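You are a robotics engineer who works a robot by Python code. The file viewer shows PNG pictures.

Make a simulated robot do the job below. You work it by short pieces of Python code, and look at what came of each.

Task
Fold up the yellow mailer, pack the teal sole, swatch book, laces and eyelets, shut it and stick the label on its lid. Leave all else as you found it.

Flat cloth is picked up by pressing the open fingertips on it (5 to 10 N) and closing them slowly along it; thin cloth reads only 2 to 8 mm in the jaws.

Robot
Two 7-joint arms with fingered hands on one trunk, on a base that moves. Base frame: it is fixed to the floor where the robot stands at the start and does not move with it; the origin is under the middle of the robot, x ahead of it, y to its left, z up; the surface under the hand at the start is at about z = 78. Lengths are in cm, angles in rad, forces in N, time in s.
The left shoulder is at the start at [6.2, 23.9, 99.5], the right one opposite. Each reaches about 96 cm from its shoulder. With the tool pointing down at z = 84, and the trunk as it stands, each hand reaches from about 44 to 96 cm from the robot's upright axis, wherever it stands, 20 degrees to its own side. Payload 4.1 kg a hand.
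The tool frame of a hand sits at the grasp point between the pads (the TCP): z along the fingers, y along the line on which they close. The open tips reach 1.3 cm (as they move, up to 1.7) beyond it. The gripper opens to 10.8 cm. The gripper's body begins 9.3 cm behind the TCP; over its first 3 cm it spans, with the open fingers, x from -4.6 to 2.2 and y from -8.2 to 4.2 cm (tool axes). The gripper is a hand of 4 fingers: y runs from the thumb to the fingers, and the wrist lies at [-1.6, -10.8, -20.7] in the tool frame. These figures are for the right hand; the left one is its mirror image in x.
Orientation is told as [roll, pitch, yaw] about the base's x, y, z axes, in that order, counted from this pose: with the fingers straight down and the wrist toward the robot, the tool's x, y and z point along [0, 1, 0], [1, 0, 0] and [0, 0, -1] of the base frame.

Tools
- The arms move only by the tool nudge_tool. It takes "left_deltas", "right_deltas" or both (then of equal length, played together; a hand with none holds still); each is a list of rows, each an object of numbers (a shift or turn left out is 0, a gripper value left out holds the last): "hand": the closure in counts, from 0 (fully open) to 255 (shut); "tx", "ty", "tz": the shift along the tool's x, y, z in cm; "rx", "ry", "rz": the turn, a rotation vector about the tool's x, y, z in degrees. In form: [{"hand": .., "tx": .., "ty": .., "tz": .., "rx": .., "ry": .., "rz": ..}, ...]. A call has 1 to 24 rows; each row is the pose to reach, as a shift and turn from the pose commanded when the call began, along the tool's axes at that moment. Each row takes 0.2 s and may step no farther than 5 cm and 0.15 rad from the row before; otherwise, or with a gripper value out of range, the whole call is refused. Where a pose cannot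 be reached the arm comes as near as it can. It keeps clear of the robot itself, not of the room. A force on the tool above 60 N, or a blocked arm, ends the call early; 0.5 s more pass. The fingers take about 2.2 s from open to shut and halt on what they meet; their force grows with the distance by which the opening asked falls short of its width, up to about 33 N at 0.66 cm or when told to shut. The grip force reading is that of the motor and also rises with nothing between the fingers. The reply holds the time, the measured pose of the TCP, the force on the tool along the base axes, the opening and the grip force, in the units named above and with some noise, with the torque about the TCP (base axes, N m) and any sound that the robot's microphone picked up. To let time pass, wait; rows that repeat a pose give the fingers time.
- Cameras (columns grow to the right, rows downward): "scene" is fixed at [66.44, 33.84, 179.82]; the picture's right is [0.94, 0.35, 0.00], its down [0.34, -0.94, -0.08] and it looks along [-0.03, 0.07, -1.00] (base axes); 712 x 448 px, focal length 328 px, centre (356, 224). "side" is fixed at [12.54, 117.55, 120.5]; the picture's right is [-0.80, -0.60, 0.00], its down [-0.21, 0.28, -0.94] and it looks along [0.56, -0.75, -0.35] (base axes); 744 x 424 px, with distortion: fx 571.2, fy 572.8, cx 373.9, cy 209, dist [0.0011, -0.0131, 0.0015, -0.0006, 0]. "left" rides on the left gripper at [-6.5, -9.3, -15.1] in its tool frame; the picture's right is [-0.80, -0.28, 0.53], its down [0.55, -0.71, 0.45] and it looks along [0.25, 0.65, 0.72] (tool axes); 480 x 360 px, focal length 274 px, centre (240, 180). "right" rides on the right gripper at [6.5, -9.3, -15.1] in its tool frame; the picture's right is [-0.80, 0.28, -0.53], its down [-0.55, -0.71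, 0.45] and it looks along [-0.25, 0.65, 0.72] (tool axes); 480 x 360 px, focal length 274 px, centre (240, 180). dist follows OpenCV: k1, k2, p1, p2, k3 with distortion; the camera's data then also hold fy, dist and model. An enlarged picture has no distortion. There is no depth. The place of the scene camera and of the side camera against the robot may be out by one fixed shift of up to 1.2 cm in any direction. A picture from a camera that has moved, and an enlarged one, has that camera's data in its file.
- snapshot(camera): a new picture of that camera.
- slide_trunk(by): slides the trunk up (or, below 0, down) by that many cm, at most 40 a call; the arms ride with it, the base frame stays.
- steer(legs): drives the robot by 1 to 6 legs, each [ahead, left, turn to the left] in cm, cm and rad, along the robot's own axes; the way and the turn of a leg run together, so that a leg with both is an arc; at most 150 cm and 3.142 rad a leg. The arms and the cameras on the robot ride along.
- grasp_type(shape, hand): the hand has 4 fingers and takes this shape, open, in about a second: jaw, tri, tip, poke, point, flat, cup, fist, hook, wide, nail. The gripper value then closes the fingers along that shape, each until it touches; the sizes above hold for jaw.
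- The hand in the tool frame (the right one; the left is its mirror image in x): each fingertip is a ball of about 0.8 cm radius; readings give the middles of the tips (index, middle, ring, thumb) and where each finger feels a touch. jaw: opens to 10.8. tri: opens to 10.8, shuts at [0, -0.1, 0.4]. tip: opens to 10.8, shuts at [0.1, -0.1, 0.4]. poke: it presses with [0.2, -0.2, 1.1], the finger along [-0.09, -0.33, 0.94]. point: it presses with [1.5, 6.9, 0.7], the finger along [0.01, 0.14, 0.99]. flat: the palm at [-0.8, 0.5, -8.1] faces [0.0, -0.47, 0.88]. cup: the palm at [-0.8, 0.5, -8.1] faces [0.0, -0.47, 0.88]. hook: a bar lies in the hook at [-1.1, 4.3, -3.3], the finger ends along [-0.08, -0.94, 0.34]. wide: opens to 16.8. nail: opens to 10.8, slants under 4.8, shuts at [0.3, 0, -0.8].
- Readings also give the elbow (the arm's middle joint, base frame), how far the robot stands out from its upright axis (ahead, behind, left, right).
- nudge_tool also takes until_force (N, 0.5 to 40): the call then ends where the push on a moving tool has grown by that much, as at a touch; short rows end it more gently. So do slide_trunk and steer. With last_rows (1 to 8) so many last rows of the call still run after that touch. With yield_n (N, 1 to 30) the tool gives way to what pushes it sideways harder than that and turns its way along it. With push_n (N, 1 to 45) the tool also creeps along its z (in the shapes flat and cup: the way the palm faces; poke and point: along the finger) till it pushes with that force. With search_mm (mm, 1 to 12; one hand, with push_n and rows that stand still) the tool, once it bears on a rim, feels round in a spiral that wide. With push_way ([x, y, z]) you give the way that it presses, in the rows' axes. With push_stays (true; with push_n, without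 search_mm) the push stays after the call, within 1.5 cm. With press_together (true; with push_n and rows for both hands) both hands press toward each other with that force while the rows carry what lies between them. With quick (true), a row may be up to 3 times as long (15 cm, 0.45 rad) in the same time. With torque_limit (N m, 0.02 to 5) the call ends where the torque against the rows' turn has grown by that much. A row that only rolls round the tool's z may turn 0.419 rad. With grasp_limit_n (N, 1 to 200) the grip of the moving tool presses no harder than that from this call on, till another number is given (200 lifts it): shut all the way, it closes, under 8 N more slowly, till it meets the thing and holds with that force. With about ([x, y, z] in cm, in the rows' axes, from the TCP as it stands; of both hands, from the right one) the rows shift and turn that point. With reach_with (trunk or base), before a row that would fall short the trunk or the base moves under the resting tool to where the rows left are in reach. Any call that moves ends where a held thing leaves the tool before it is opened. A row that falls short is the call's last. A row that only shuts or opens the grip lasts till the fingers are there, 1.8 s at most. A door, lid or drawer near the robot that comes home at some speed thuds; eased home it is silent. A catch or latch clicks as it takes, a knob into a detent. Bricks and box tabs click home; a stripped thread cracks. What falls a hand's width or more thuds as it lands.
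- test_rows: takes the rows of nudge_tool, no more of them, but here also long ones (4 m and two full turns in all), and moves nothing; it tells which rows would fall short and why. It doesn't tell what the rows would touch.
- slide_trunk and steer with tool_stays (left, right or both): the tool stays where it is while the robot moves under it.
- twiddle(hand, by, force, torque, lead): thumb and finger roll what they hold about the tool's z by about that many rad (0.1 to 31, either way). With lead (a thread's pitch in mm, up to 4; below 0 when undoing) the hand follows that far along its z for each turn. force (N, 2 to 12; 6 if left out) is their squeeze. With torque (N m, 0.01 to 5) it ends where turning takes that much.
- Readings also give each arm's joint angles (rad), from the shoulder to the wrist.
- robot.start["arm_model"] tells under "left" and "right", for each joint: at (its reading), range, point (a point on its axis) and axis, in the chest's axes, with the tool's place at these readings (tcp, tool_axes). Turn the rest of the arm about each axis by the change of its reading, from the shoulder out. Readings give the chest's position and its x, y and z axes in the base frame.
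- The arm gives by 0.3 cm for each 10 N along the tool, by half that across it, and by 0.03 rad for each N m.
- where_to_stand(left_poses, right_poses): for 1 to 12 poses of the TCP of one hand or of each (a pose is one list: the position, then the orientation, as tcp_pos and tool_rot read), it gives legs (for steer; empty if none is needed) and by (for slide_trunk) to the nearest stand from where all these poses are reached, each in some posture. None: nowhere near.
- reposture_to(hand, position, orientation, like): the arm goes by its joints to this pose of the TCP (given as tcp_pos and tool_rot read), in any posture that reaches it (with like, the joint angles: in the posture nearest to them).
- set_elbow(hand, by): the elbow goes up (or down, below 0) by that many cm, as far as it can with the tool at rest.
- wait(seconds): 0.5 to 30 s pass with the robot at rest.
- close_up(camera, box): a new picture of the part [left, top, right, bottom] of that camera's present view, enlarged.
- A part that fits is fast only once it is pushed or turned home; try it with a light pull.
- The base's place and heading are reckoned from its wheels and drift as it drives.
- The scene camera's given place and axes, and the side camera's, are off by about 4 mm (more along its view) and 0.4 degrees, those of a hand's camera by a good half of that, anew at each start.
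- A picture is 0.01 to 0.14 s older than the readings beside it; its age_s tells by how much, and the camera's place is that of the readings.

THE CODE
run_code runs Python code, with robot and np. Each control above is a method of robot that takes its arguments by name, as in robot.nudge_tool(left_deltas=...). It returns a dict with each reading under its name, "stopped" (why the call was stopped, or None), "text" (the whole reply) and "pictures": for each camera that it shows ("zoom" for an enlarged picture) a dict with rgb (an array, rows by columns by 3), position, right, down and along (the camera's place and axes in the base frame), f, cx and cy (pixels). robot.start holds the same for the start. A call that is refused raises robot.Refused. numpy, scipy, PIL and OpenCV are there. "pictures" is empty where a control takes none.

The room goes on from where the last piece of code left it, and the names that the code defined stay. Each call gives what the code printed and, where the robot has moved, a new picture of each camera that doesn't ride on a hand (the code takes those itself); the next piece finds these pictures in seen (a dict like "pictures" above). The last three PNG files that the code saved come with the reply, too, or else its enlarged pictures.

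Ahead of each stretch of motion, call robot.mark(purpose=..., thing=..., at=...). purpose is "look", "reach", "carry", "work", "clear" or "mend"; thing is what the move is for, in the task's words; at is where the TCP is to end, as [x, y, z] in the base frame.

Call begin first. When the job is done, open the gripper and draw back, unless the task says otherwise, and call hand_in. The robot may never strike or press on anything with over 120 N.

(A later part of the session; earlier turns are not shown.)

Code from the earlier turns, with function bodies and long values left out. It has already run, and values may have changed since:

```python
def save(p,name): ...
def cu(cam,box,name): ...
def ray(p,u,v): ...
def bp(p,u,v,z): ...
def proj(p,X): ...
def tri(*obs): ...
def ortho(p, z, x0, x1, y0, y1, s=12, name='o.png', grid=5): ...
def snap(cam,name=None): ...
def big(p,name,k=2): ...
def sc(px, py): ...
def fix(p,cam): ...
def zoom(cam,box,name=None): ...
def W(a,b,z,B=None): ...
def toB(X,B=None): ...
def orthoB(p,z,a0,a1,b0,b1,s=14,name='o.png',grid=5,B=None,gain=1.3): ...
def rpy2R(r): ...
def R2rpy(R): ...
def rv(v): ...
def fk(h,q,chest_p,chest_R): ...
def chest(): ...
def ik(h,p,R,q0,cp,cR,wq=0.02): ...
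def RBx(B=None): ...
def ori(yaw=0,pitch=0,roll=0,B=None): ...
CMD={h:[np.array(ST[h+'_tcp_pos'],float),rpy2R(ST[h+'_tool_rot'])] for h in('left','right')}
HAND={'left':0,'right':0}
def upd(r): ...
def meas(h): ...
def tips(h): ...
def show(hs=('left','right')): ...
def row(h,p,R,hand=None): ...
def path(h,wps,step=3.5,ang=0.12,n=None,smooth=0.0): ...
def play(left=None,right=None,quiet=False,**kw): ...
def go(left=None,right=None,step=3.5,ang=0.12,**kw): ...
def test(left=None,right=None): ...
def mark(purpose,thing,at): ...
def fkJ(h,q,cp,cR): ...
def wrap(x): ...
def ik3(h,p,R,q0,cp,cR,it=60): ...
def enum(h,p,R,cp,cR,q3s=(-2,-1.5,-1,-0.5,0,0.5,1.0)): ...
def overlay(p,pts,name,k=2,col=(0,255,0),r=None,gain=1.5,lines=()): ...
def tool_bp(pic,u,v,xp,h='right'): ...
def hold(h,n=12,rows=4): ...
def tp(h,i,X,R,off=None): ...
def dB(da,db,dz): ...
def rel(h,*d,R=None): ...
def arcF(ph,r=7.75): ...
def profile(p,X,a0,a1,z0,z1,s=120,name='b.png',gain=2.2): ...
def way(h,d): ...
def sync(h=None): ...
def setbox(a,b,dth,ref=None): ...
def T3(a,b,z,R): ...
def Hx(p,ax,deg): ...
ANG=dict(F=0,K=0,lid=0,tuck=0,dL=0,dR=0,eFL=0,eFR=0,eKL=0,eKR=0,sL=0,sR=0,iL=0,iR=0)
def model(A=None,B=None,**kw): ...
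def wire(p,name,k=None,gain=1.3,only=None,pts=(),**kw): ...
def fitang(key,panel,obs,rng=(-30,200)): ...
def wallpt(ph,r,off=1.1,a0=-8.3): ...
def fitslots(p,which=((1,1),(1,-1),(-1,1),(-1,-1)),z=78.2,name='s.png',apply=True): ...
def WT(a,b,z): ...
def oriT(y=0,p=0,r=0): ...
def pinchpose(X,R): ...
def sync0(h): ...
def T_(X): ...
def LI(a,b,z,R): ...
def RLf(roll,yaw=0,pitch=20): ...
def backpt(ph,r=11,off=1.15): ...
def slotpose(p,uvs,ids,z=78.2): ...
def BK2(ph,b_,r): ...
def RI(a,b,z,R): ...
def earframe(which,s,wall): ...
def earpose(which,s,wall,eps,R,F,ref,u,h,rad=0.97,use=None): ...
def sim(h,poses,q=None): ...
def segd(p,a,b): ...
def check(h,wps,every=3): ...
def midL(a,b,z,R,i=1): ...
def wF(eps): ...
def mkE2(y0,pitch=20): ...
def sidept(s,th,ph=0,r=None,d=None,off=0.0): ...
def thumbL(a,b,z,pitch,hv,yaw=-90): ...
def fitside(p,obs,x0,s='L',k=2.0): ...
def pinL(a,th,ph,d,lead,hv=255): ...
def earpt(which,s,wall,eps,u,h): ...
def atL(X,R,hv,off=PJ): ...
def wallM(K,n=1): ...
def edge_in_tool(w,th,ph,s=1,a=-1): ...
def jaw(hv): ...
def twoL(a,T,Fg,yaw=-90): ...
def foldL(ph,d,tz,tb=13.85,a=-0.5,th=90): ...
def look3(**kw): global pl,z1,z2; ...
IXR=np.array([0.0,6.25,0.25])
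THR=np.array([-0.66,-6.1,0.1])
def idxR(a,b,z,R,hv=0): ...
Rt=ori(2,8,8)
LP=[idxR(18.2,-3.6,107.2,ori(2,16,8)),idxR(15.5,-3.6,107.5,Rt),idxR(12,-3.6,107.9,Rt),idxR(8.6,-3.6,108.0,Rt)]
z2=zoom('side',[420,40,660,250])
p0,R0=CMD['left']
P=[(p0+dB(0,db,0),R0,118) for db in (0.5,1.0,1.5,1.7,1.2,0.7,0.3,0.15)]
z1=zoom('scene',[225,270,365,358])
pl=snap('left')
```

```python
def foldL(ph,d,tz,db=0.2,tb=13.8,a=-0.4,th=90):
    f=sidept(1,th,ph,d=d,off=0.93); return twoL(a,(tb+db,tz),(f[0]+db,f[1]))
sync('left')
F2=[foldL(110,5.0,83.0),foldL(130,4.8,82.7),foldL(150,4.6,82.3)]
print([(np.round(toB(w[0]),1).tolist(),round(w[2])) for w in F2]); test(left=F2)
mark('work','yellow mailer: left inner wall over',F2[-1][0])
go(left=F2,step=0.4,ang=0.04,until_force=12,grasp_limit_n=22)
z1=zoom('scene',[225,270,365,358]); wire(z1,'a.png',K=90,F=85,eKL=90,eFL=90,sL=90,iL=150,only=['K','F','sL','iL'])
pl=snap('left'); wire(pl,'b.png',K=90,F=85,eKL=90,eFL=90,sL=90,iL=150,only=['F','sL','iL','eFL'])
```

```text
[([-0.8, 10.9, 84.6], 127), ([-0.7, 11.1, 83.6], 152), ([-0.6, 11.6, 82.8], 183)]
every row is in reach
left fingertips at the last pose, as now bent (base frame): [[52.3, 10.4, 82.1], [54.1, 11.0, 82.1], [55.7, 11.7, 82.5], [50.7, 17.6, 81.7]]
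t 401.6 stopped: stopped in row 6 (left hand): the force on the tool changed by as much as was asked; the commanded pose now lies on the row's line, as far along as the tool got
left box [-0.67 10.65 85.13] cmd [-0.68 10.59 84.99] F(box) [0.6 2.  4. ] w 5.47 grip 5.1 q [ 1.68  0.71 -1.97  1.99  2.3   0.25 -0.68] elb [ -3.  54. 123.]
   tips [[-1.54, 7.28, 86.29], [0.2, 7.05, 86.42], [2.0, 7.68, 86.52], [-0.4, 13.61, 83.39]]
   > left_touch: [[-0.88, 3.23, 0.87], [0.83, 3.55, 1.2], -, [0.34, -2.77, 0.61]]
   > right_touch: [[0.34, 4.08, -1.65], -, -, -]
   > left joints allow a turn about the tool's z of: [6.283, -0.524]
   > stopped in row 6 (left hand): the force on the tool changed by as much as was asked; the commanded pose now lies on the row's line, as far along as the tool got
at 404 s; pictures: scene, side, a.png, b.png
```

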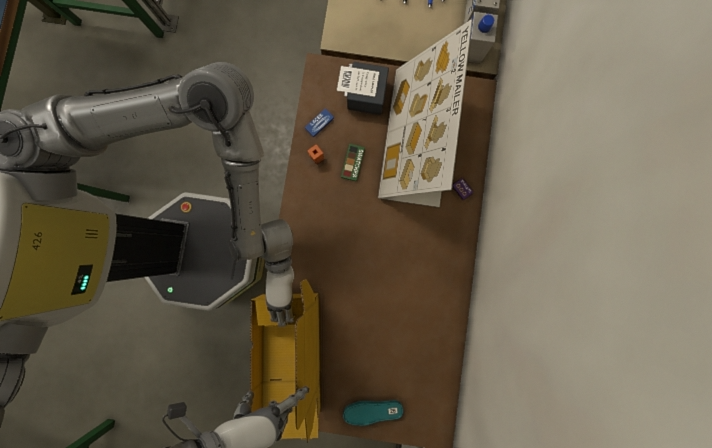

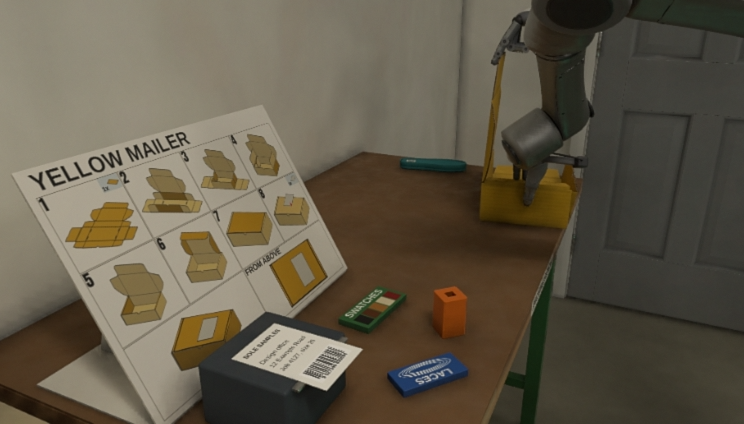

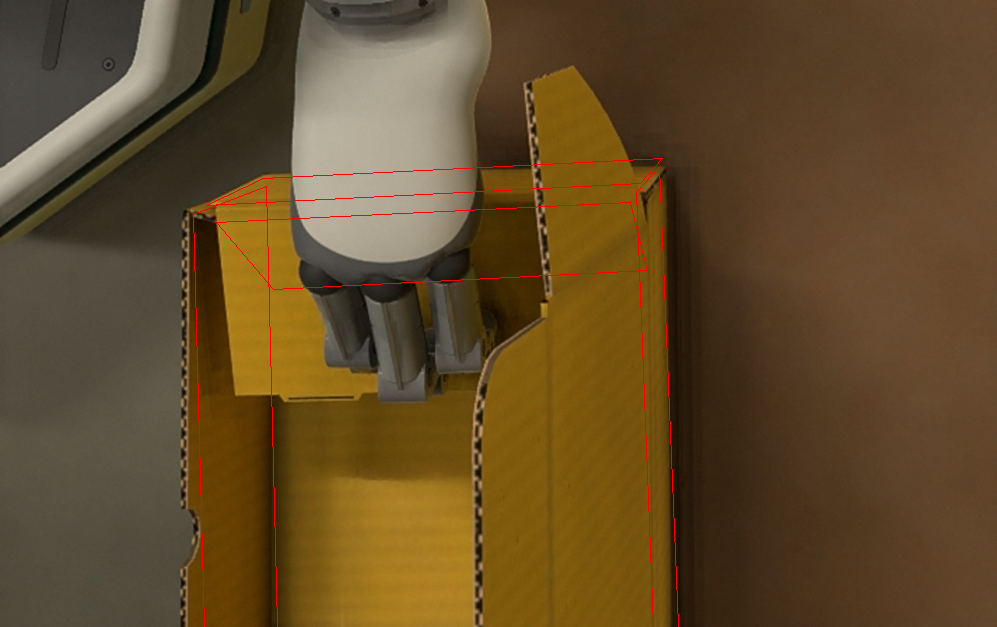

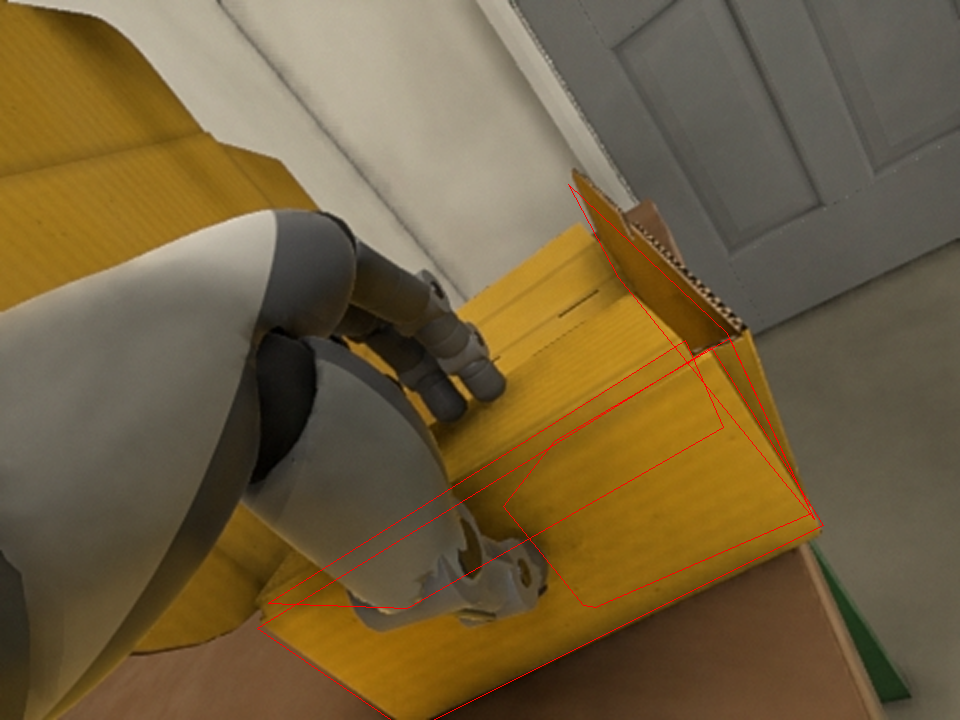

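```python
sync('left'); p0,R0=CMD['left']; HAND['left']=126
P=[(p0+dB(0,db,0),R0,126) for db in (0.5,1.0,1.3,1.3,0.9,0.6,0.4,0.35)]
play(left=P,push_n=8,push_way=way('left',(0,0,-1)))
z1=zoom('scene',[225,270,365,358]); wire(z1,'a.png',K=90,F=85,eKL=90,eFL=90,sL=90,iL=120,only=['K','F','sL','iL'])
pl=snap('left'); wire(pl,'b.png',K=90,F=85,eKL=90,eFL=90,sL=90,iL=120,only=['F','sL','iL','eFL'])
```

```text
t 407.9 stopped: None
left box [-0.69 11.16 84.81] cmd [-0.69 11.07 84.61] F(box) [0.3 2.7 5.8] w 5.2 grip 4.4 q [ 1.68  0.72 -1.98  2.    2.3   0.25 -0.68] elb [ -3.  54. 123.]
   tips [[-1.64, 8.05, 85.89], [0.12, 7.89, 85.98], [2.02, 8.28, 86.09], [-0.47, 14.05, 83.14]]
   > left_touch: [[-0.91, 2.85, 0.84], [0.74, 3.33, 1.12], [2.63, 2.63, 0.58], [0.22, -2.68, 0.61]]
   > left joints allow a turn about the tool's z of: [6.283, -0.524]
at 410 s; pictures: scene, side, a.png, b.png
```

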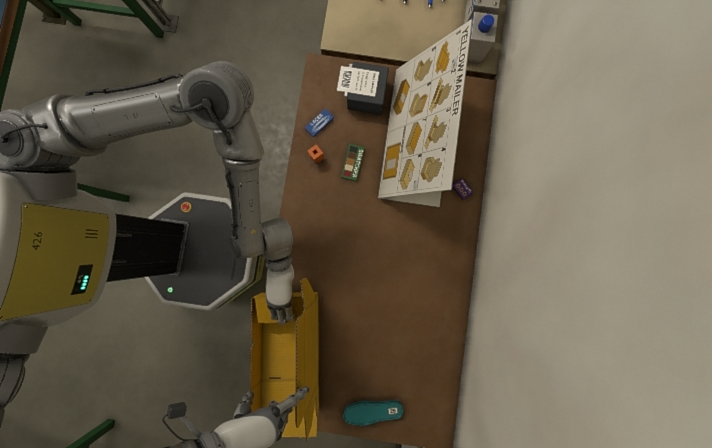

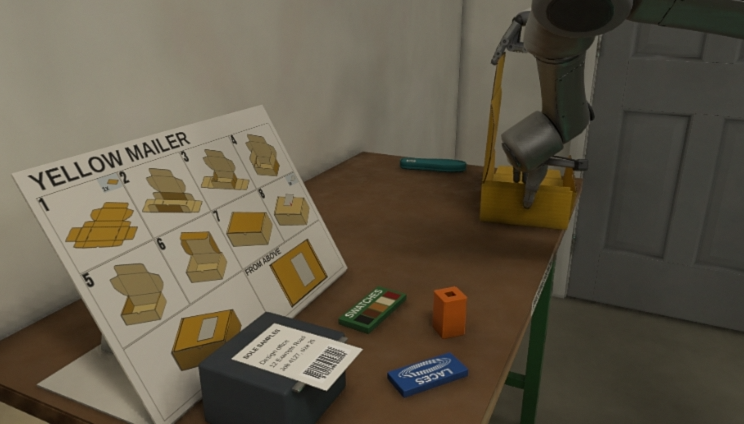

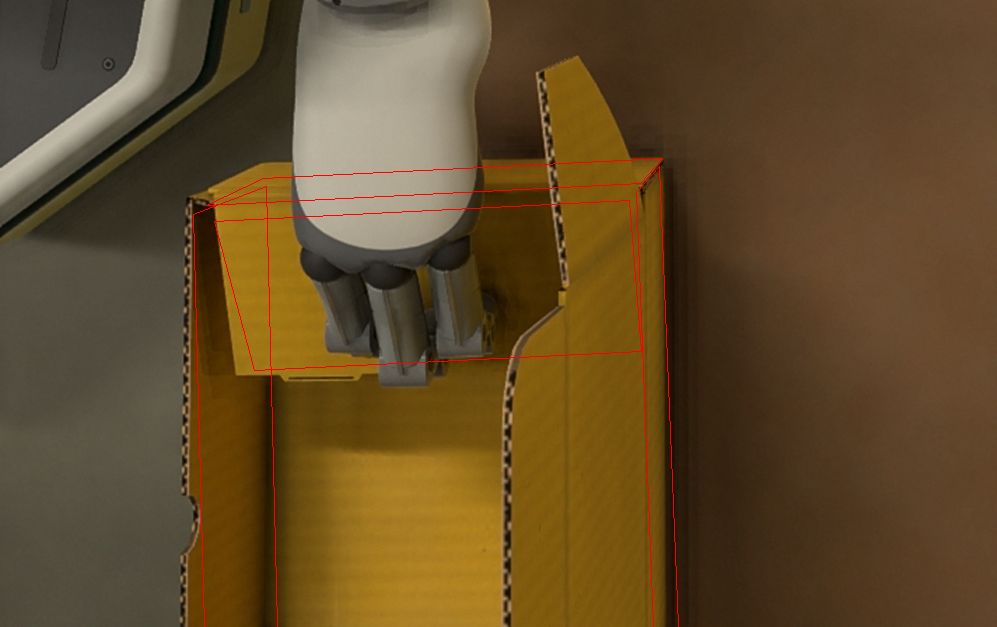

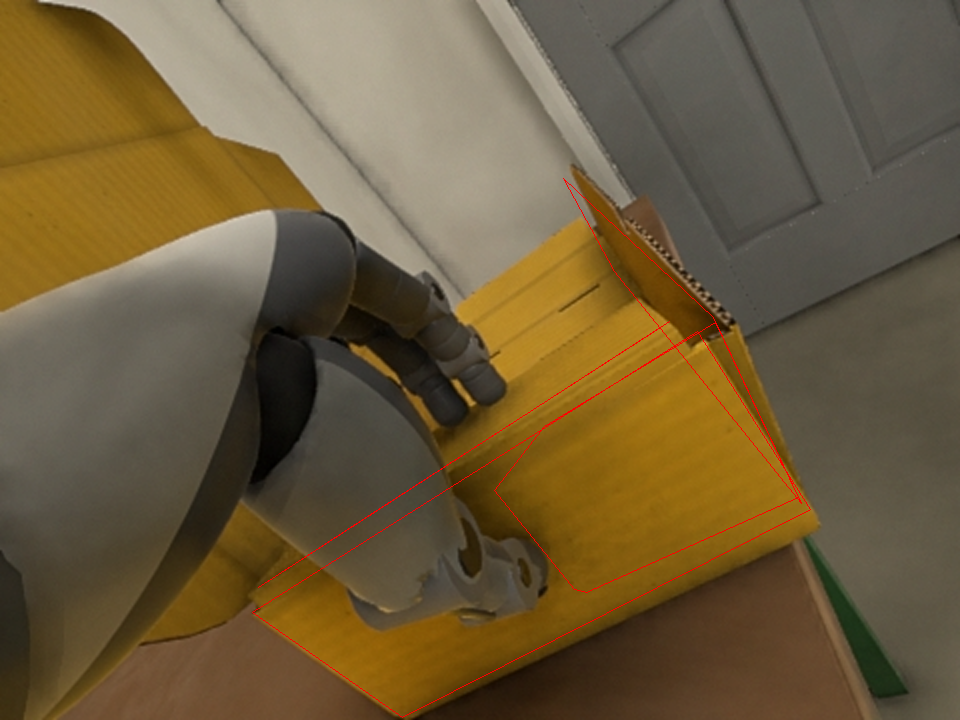

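```python
zoom('left',[290,120,420,218],'a.png'); zoom('side',[470,155,594,226],'b.png'); zoom('left',[80,240,230,353],'c.png')
```

```text
at 414 s; pictures: a.png, b.png, c.png
```

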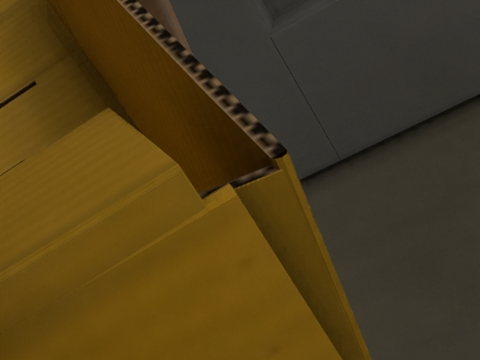

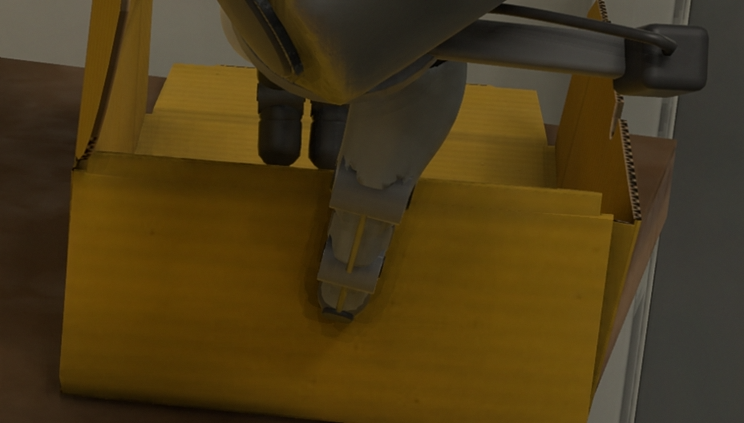

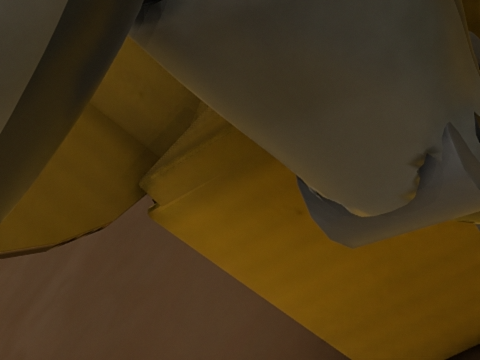

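```python
z1=zoom('scene',[215,280,365,448]); wire(z1,'a.png',K=90,F=84,eKL=90,eFL=105,sL=90,iL=106,only=['base','sR','iR','F','eFR','sL'],k=2)
im=orthoB(z1,78.2,-14,12,-32,17,s=18,name='b.png')
```

```text
at 416 s; pictures: a.png, b.png
```

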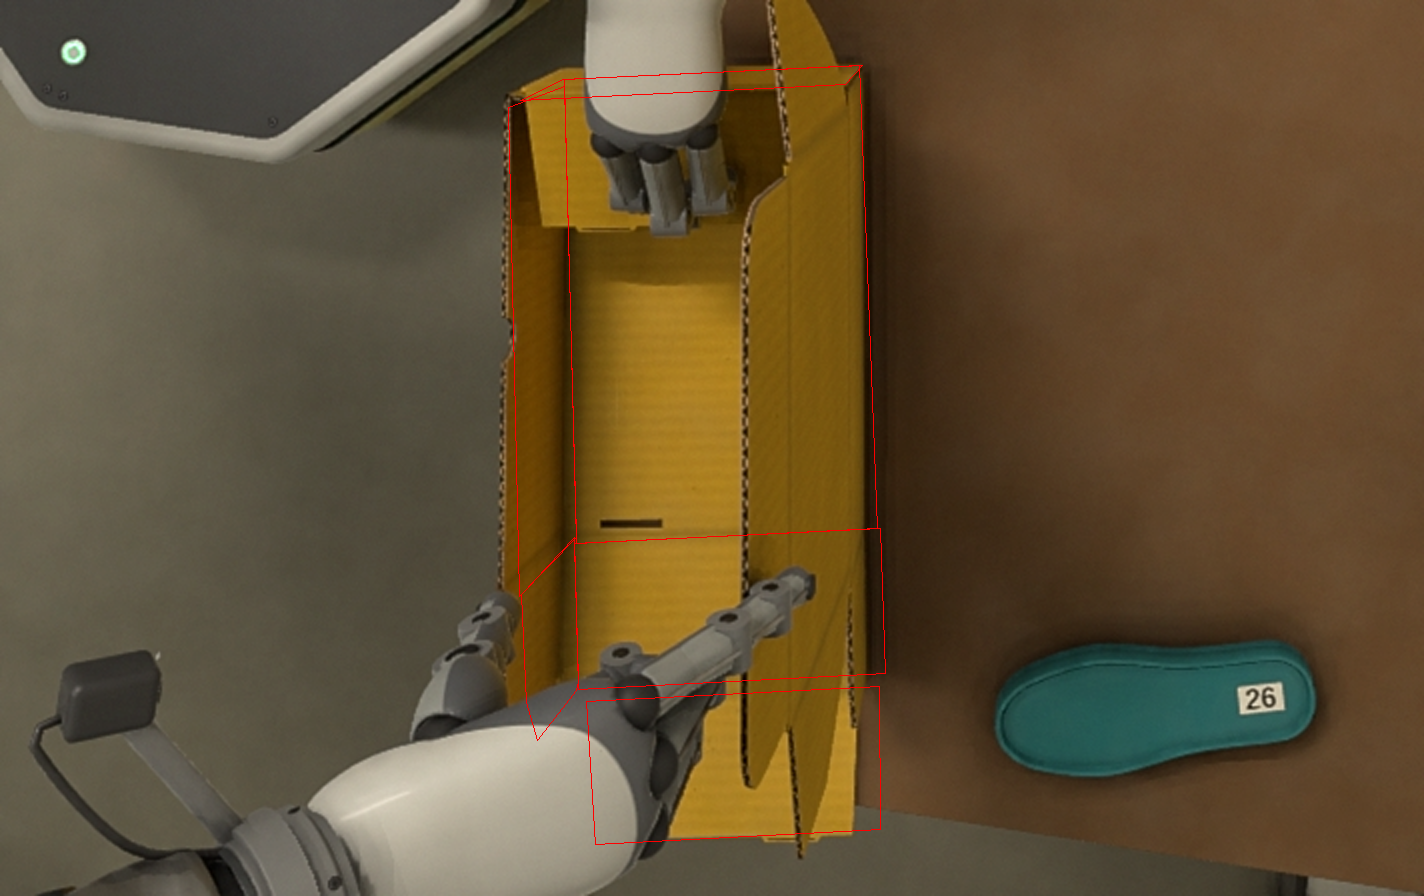

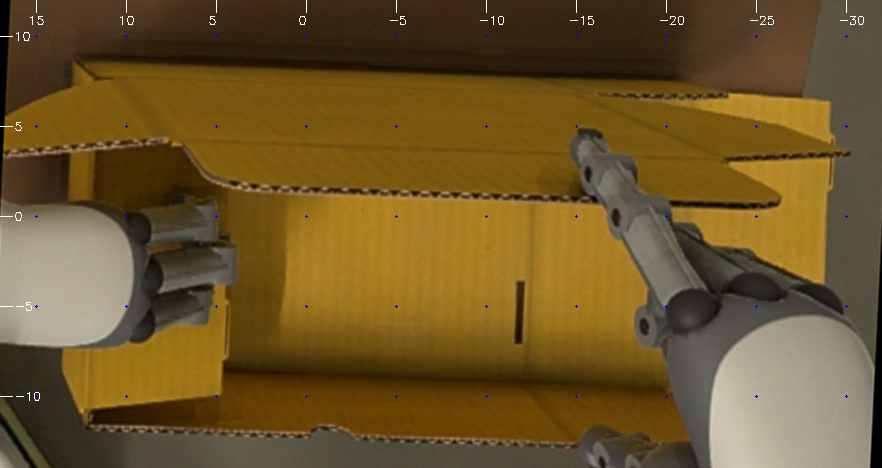

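```python
def fit2(src,dst):
    S=np.array(src,float);D=np.array(dst,float); s0=S-S.mean(0);d0=D-D.mean(0)
    th=np.arctan2(np.sum(s0[:,0]*d0[:,1]-s0[:,1]*d0[:,0]),np.sum(s0*d0)); Rm=rv([0,0,th])[:2,:2]; t=D.mean(0)-Rm@S.mean(0)
    print('res',np.round(S@Rm.T+t-D,2).tolist()); setbox(t[0],t[1],np.degrees(th))
fit2([(-4.48,-12.22),(7.95,-29),(8.6,13.0),(-8.55,13.0)],[(-5.36,-11.86),(6.39,-29.05),(8.6,12.83),(-8.5,13.56)])
show()
sync0('right'); p0,R0=CMD['right']
def thR(a,b,z,R,hv=0): return (W(a,b,z)-R@THR,R,hv)
Rf=ori(0,-20,10)
RB=[(p0+dB(3,0,-0.1),R0),(p0+dB(6,0,-0.4),R0),(p0+dB(6,0,3.2),R0),idxR(5,-3,110,ori(1,2,9)),thR(-11.5,-4,94,ori(0,-12,10)),thR(-12.0,-4,86.5,Rf),thR(-11.6,-4,84.2,Rf)]
RF=[thR(-9.8,-4,83.8,Rf)]
print(np.round(toB(RF[0][0]+Rf@IXR),2)); test(right=RB+RF); check('right',RB+RF)
```

```text
res [[-0.03, 0.02], [0.01, -0.02], [0.03, 0.04], [-0.01, -0.04]]
BOX in table frame [ -7.79 -17.04] 9.14
t 407.9 stopped: None
left box [-0.65 10.94 84.81] cmd [-0.65 10.85 84.61] F(box) [0.2 2.7 5.8] w 5.2 grip 4.4 q [ 1.68  0.72 -1.98  2.    2.3   0.25 -0.68] elb [ -4.  54. 123.]
   tips [[-1.48, 7.79, 85.89], [0.28, 7.7, 85.98], [2.17, 8.16, 86.09], [-0.54, 13.83, 83.14]]
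right box [  2.97  -3.86 107.37] cmd [  2.99  -3.95 107.38] F(box) [1.1 0.7 0.3] w 10.01 grip 0.0 q [ 2.2   1.36 -2.16  1.9  -1.52  0.52 -2.34] elb [-36. -27. 138.]
   tips [[9.08, -3.33, 107.9], [2.01, -5.61, 112.11], [1.67, -7.52, 112.77], [-2.97, -4.9, 106.24]]
   > left_touch: [[-0.91, 2.85, 0.84], [0.74, 3.33, 1.12], [2.63, 2.63, 0.58], [0.22, -2.68, 0.61]]
   > left joints allow a turn about the tool's z of: [6.283, -0.524]
[ 1.79 -3.32 79.54]
every row is in reach
right fingertips at the last pose, as now bent (base frame): [[59.2, 1.1, 79.5], [55.8, -2.2, 86.5], [56.3, -4.0, 87.3], [48.7, -3.6, 83.7]]
min dist to orange 66.5 err 0.02 margins [0.7  1.18 0.29 0.52 1.35 1.33 0.43] elbow z 128 end q [ 1.77  1.07 -2.25  1.78 -1.43  0.46 -2.31] end elbow [-28. -46. 128.]
at 418 s; pictures: scene, side
```

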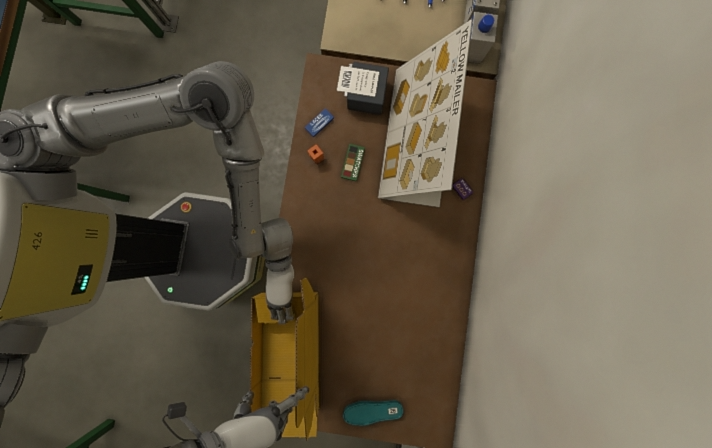

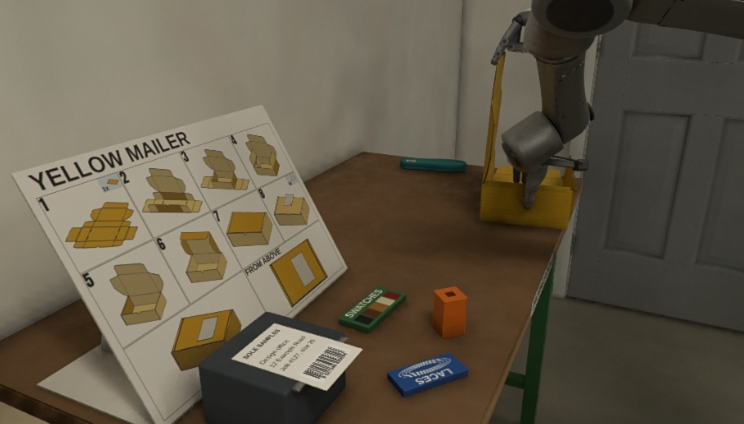

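```python
RB=[(p0+dB(3,0,0.1),R0),(p0+dB(5.5,0,0.2),R0)]
RB2=[(p0+dB(5.7,0,3.6),R0),idxR(7,-3,111.4,ori(1,4,9)),idxR(2,-3.3,104,ori(0,-4,10)),thR(-11.5,-4,93,ori(0,-16,10)),thR(-11.8,-4,86.5,Rf),thR(-11.3,-4,84.2,Rf)]
mark('clear','yellow mailer: lid',RB2[0][0])
go(right=RB,step=1.0,quiet=True)
mark('reach','yellow mailer: front wall',RB2[-1][0])
go(right=RB2,step=3.5)
z1=zoom('scene',[225,270,365,400]); wire(z1,'a.png',K=82,F=84,eKL=90,eFL=105,sL=90,iL=106,only=['K','F','sL','iL','lid'],k=1.6)
pr=snap('right'); wire(pr,'b.png',K=82,F=84,eKL=90,eFL=105,sL=90,iL=106,only=['K','F','sL','iL','eKL','eFL']); show(['left'])
```

```text
t 424.6 stopped: None
right box [-5.64 -3.22 82.42] cmd [-5.49 -3.37 82.31] F(box) [-1.6  0.3  0.1] w 10.01 grip 0.1 q [ 1.72  1.14 -2.15  1.84 -1.54  0.54 -2.23] elb [-26. -27. 128.]
   tips [[0.0, -3.13, 79.99], [-4.38, -5.09, 87.04], [-4.52, -7.01, 87.78], [-11.51, -3.99, 84.24]]
   > left_touch: [[-0.78, 2.89, 0.88], [1.06, 3.0, 1.07], [2.74, 2.63, 0.49], [0.33, -2.78, 0.7]]
   > right_touch: [-, -, -, [-0.5, -4.72, -2.02]]
   > right joints allow a turn about the tool's z of: [5.76, -0.349]
t 424.6 stopped: None
left box [-0.59 10.81 84.51] cmd [-0.65 10.85 84.61] F(box) [0.6 1.  2.2] w 5.19 grip 0.7 q [ 1.68  0.71 -1.98  1.99  2.3   0.26 -0.69] elb [ -4.  54. 123.]
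   tips [[-1.35, 7.55, 85.59], [0.47, 7.63, 85.59], [2.2, 8.2, 85.69], [-0.38, 13.85, 82.74]]
   > left_touch: [[-0.78, 2.89, 0.88], [1.06, 3.0, 1.07], [2.74, 2.63, 0.49], [0.33, -2.78, 0.7]]
   > right_touch: [-, -, -, [-0.5, -4.72, -2.02]]
   > right joints allow a turn about the tool's z of: [5.76, -0.349]
at 427 s; pictures: scene, side, a.png, b.png
```

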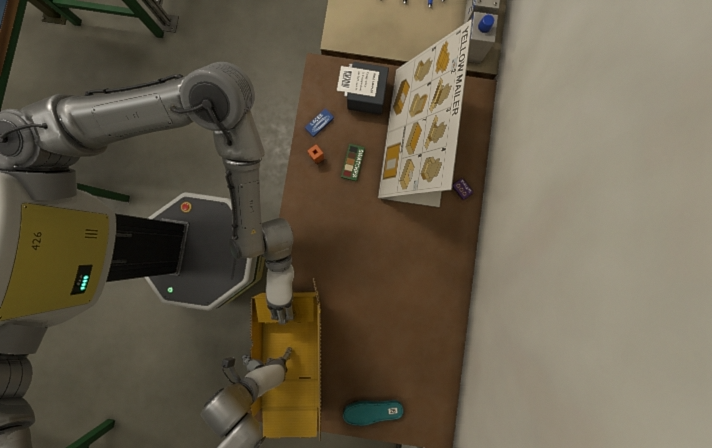

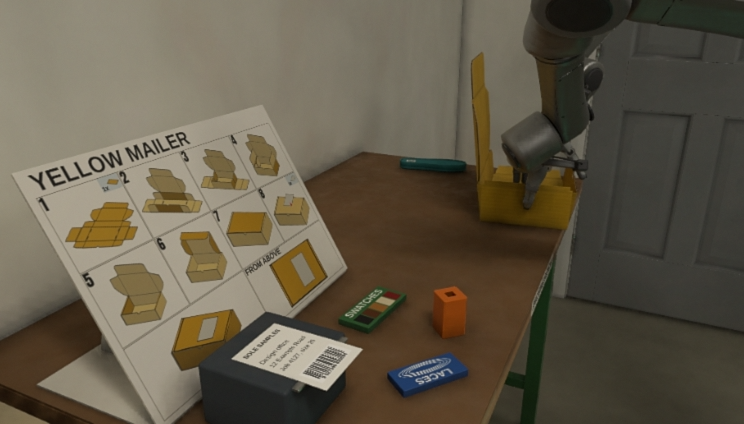

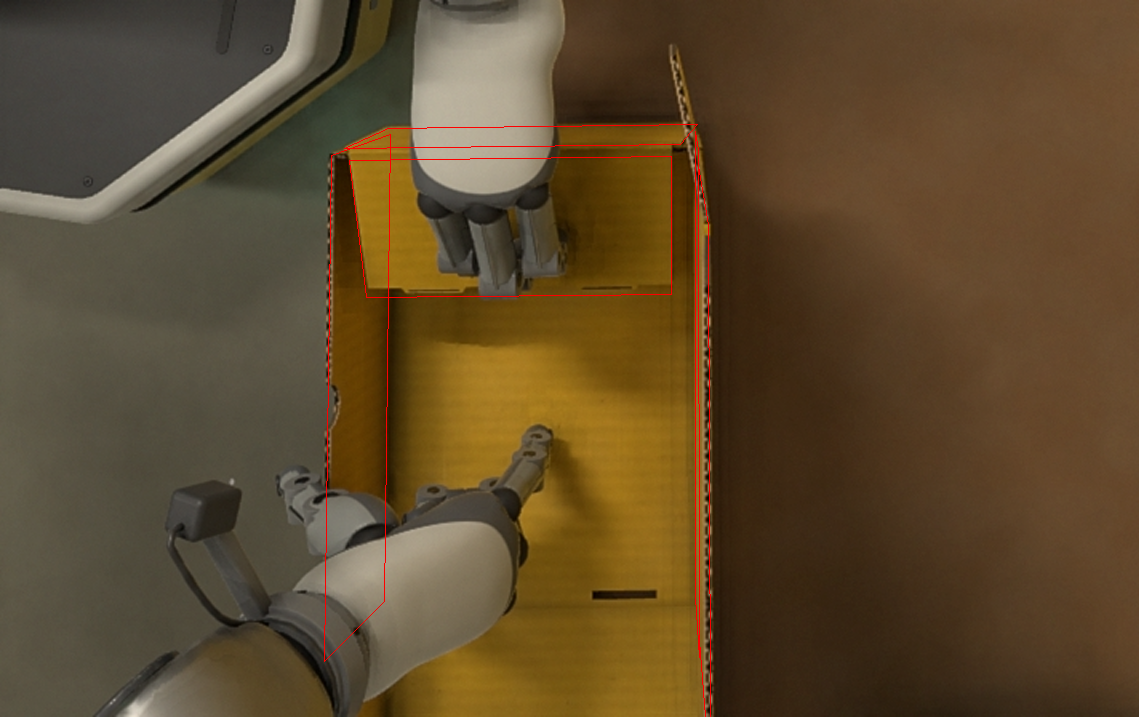

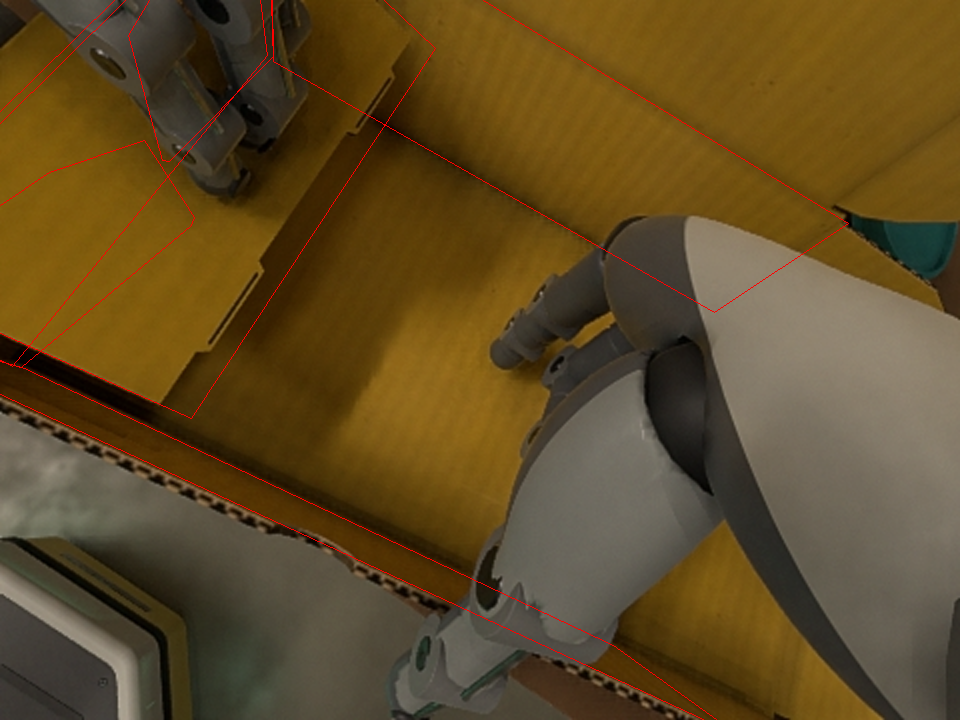

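```python
sync0('right'); p0,R0=CMD['right']
mark('work','yellow mailer: hold floor and front wall',p0+dB(0,0,-1.1))
P=[(p0+dB(0.02*i,0,-min(0.25*i,0.8)),R0,0) for i in range(1,8)]
play(right=P,push_n=14,push_way=way('right',(0,0,-1)),push_stays=True); show(['left'])
z1=zoom('scene',[225,270,365,358]); wire(z1,'a.png',K=82,F=90,eKL=90,eFL=90,sL=90,iL=110,only=['K','F','sL','iL'])
pr=snap('right'); wire(pr,'b.png',K=82,F=90,eKL=90,eFL=90,sL=90,iL=110,only=['K','F','sL','iL'])
```

```text
t 429.5 stopped: None
right box [-5.3  -3.21 81.29] cmd [-5.36 -3.16 80.81] F(box) [-1.6 -0.5 14.9] w 9.18 grip 0.0 q [ 1.7   1.12 -2.15  1.83 -1.61  0.5  -2.18] elb [-26. -26. 126.]
   tips [[0.11, -3.1, 79.24], [-4.16, -5.07, 85.95], [-4.32, -6.99, 86.69], [-10.88, -3.85, 82.77]]
   > left_touch: [[-0.85, 2.88, 0.92], [1.1, 3.07, 1.06], [2.69, 2.46, 0.57], [0.27, -2.85, 0.78]]
   > right_still pressing with: 14
   > right_touch: [[-0.57, 6.44, 0.87], -, -, [-0.29, -4.51, -3.53]]
   > right joints allow a turn about the tool's z of: [5.76, -0.349]
t 429.5 stopped: None
left box [-0.62 10.81 84.53] cmd [-0.65 10.85 84.61] F(box) [-1.   1.4  3. ] w 5.22 grip 0.6 q [ 1.67  0.71 -1.98  1.99  2.29  0.25 -0.68] elb [ -4.  53. 123.]
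   tips [[-1.38, 7.56, 85.62], [0.44, 7.63, 85.61], [2.17, 8.2, 85.71], [-0.41, 13.84, 82.75]]
   > left_touch: [[-0.85, 2.88, 0.92], [1.1, 3.07, 1.06], [2.69, 2.46, 0.57], [0.27, -2.85, 0.78]]
   > right_still pressing with: 14
   > right_touch: [[-0.57, 6.44, 0.87], -, -, [-0.29, -4.51, -3.53]]
   > right joints allow a turn about the tool's z of: [5.76, -0.349]
at 432 s; pictures: scene, side, a.png, b.png
```

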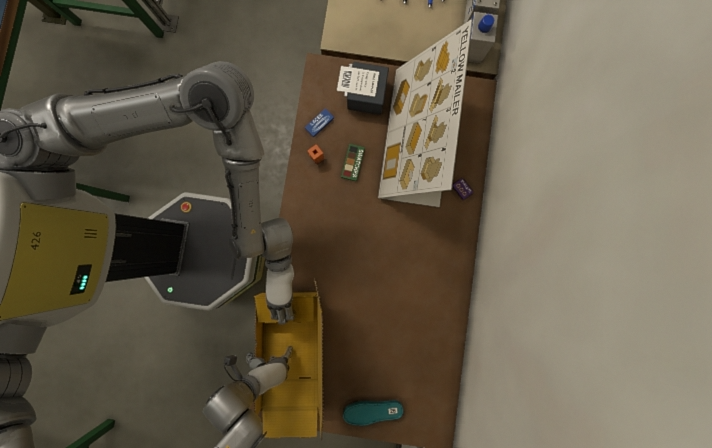

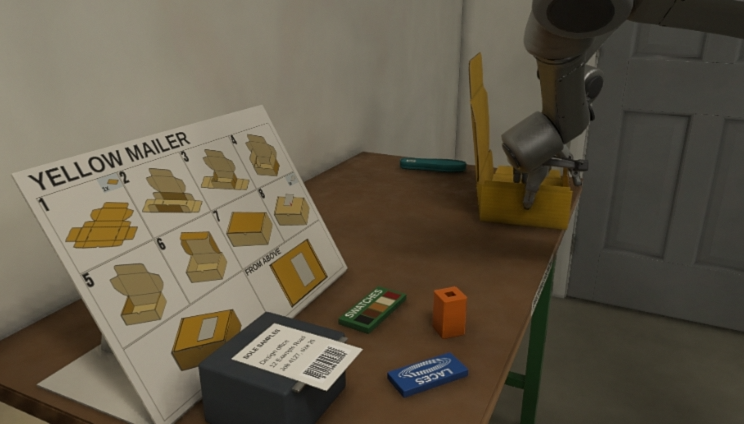

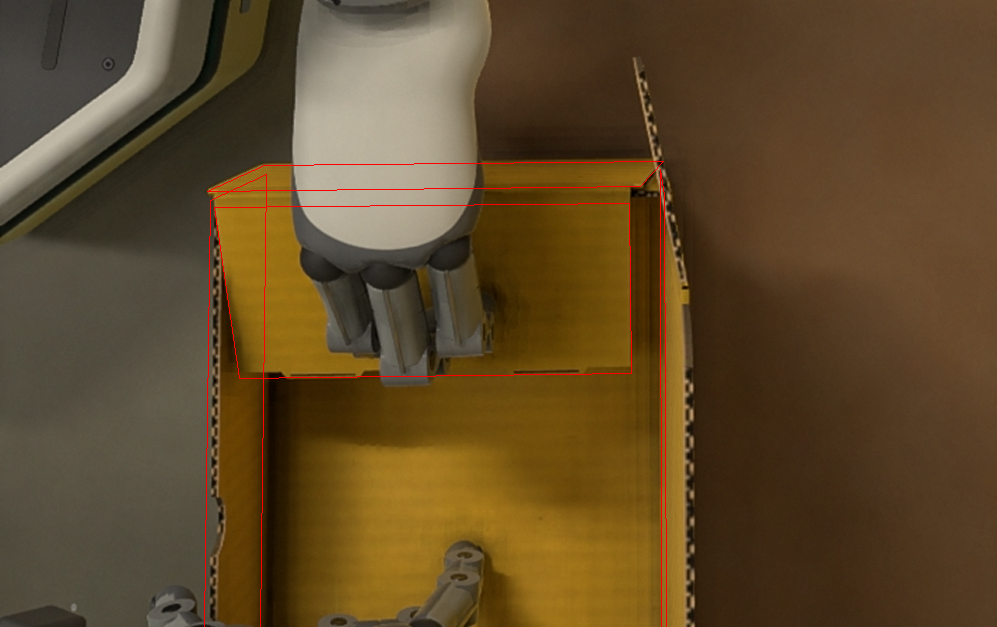

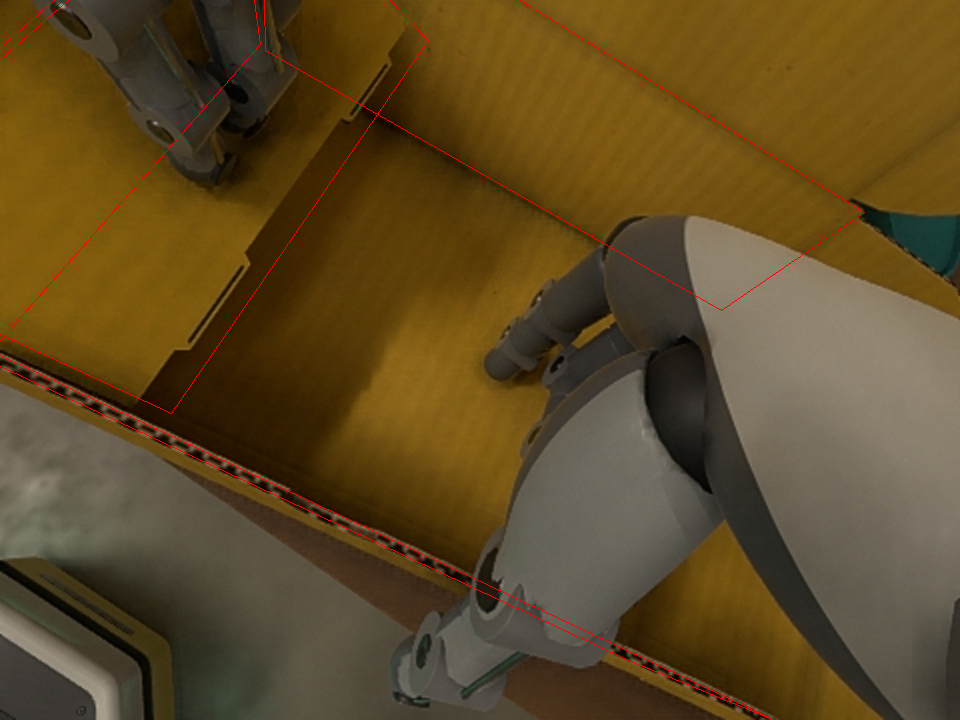

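```python
ANG.update(K=82,F=90,eKL=90,eFL=90,sL=90)
sync('left')
F2=[foldL(122,4.8,82.8,db=0.05),foldL(136,4.7,82.6,db=0.05),foldL(152,4.6,82.3,db=0.05)]
mark('work','yellow mailer: left inner wall over',F2[-1][0])
go(left=F2,step=0.4,ang=0.04,until_force=12)
z1=zoom('scene',[225,270,365,358]); wire(z1,'a.png',iL=150,only=['K','F','sL','iL'])
pr=snap('right'); wire(pr,'b.png',iL=150,only=['K','F','sL','iL'])
```

```text
t 435.1 stopped: None
left box [-0.77 11.35 83.41] cmd [-0.59 11.51 82.73] F(box) [-0.8 -2.4 11.1] w 3.97 grip 5.1 q [ 1.98  0.46 -2.2   1.88  2.48  0.06 -0.55] elb [ -7.  41. 132.]
   tips [[-1.62, 8.63, 83.06], [0.23, 8.47, 83.19], [1.94, 8.66, 83.61], [-0.56, 13.77, 82.92]]
   > left_touch: [[-0.89, 2.26, 0.65], [0.6, 2.59, 1.27], -, [0.2, -1.76, 0.29]]
   > right_still pressing with: 14
   > right_touch: [[-0.55, 6.23, 0.97], -, -, [-0.31, -4.61, -3.6]]
   > left joints allow a turn about the tool's z of: [2.967, -0.524]
at 437 s; pictures: scene, side, a.png, b.png
```

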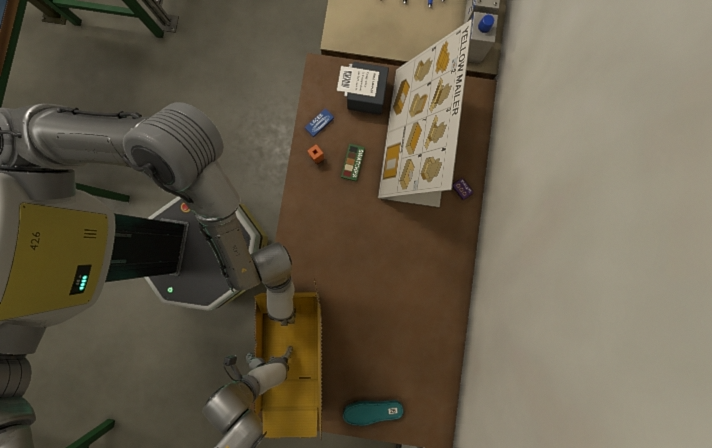

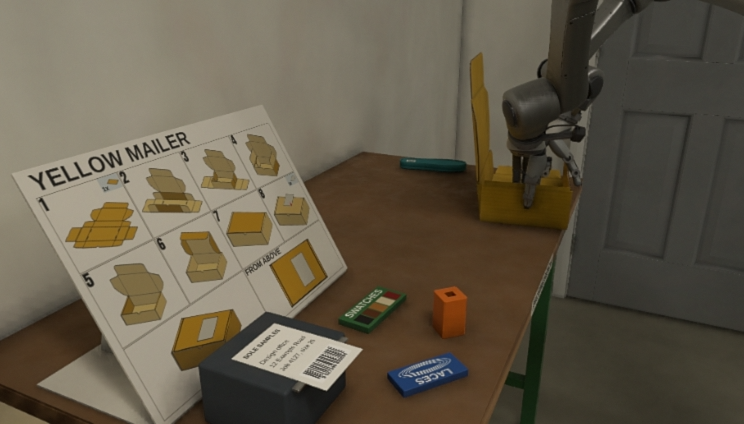

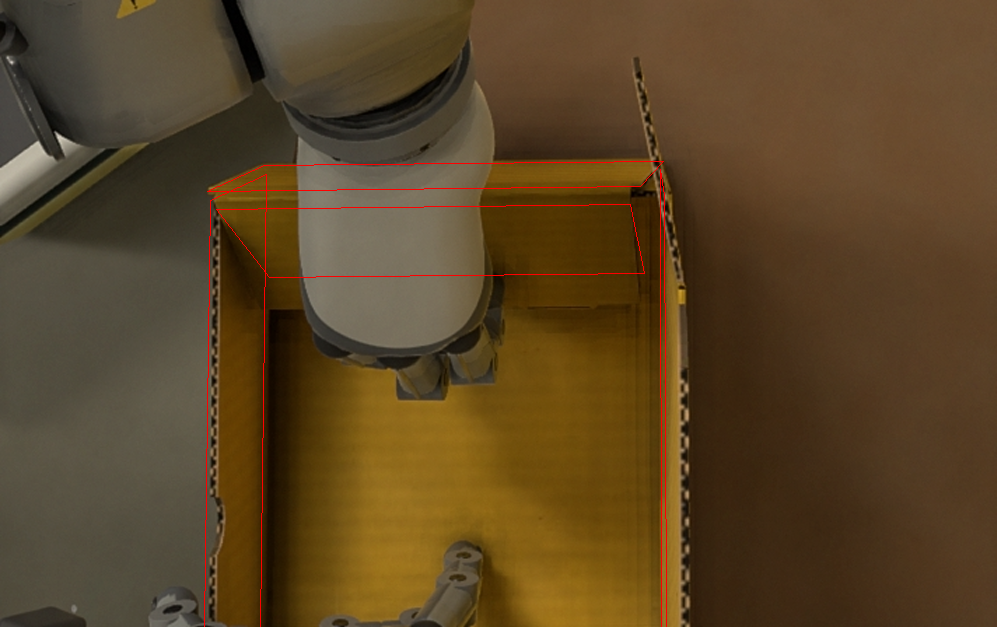

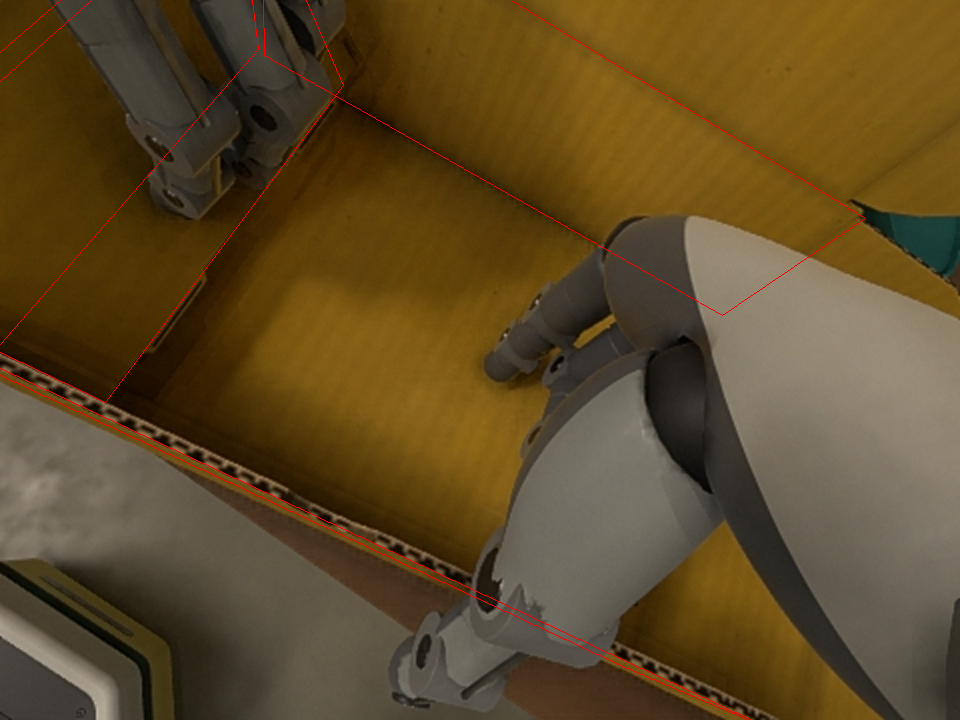

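```python
sync('left')
F3=[foldL(152,4.4,82.4,db=0.05),foldL(165,4.4,82.1,db=0.05),foldL(178,4.4,81.9,db=0.05)]
print([(np.round(toB(w[0]),1).tolist(),round(w[2])) for w in F3])
P=path('left',F3,n=12); P+=[(P[-1][0],P[-1][1],255)]*4
mark('work','yellow mailer: press left inner wall out',F3[-1][0])
r=play(left=P,until_force=16,grasp_limit_n=25)
z1=zoom('scene',[225,270,365,358]); wire(z1,'a.png',iL=180,only=['K','F','sL','iL'])
pr=snap('right','b.png')
```

```text
[([-0.6, 11.6, 82.9], 188), ([-0.5, 11.9, 82.4], 209), ([-0.5, 12.3, 82.1], 233)]
t 441.1 stopped: stopped in row 13 (left hand): the force on the tool changed by as much as was asked; the commanded pose now lies on the row's line, as far along as the tool got
left box [-0.38 11.57 83.08] cmd [-0.37 11.62 82.98] F(box) [-0.9 -3.5  2.7] w 4.0 grip 5.4 q [ 2.05  0.38 -2.25  1.83  2.5  -0.03 -0.48] elb [ -8.  38. 133.]
   tips [[-1.29, 8.71, 82.51], [0.57, 8.54, 82.46], [2.38, 8.76, 82.88], [-0.29, 13.92, 82.98]]
   > left_touch: [[-0.89, 2.49, 0.74], [0.54, 2.86, 1.2], -, [0.1, -1.53, 0.19]]
   > right_still pressing with: 14
   > right_touch: [[-0.49, 6.08, 1.0], -, -, [-0.3, -4.62, -3.57]]
   > left joints allow a turn about the tool's z of: [2.793, -0.349]
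   > stopped in row 13 (left hand): the force on the tool changed by as much as was asked; the commanded pose now lies on the row's line, as far along as the tool got
at 443 s; pictures: scene, side, a.png, b.png
```

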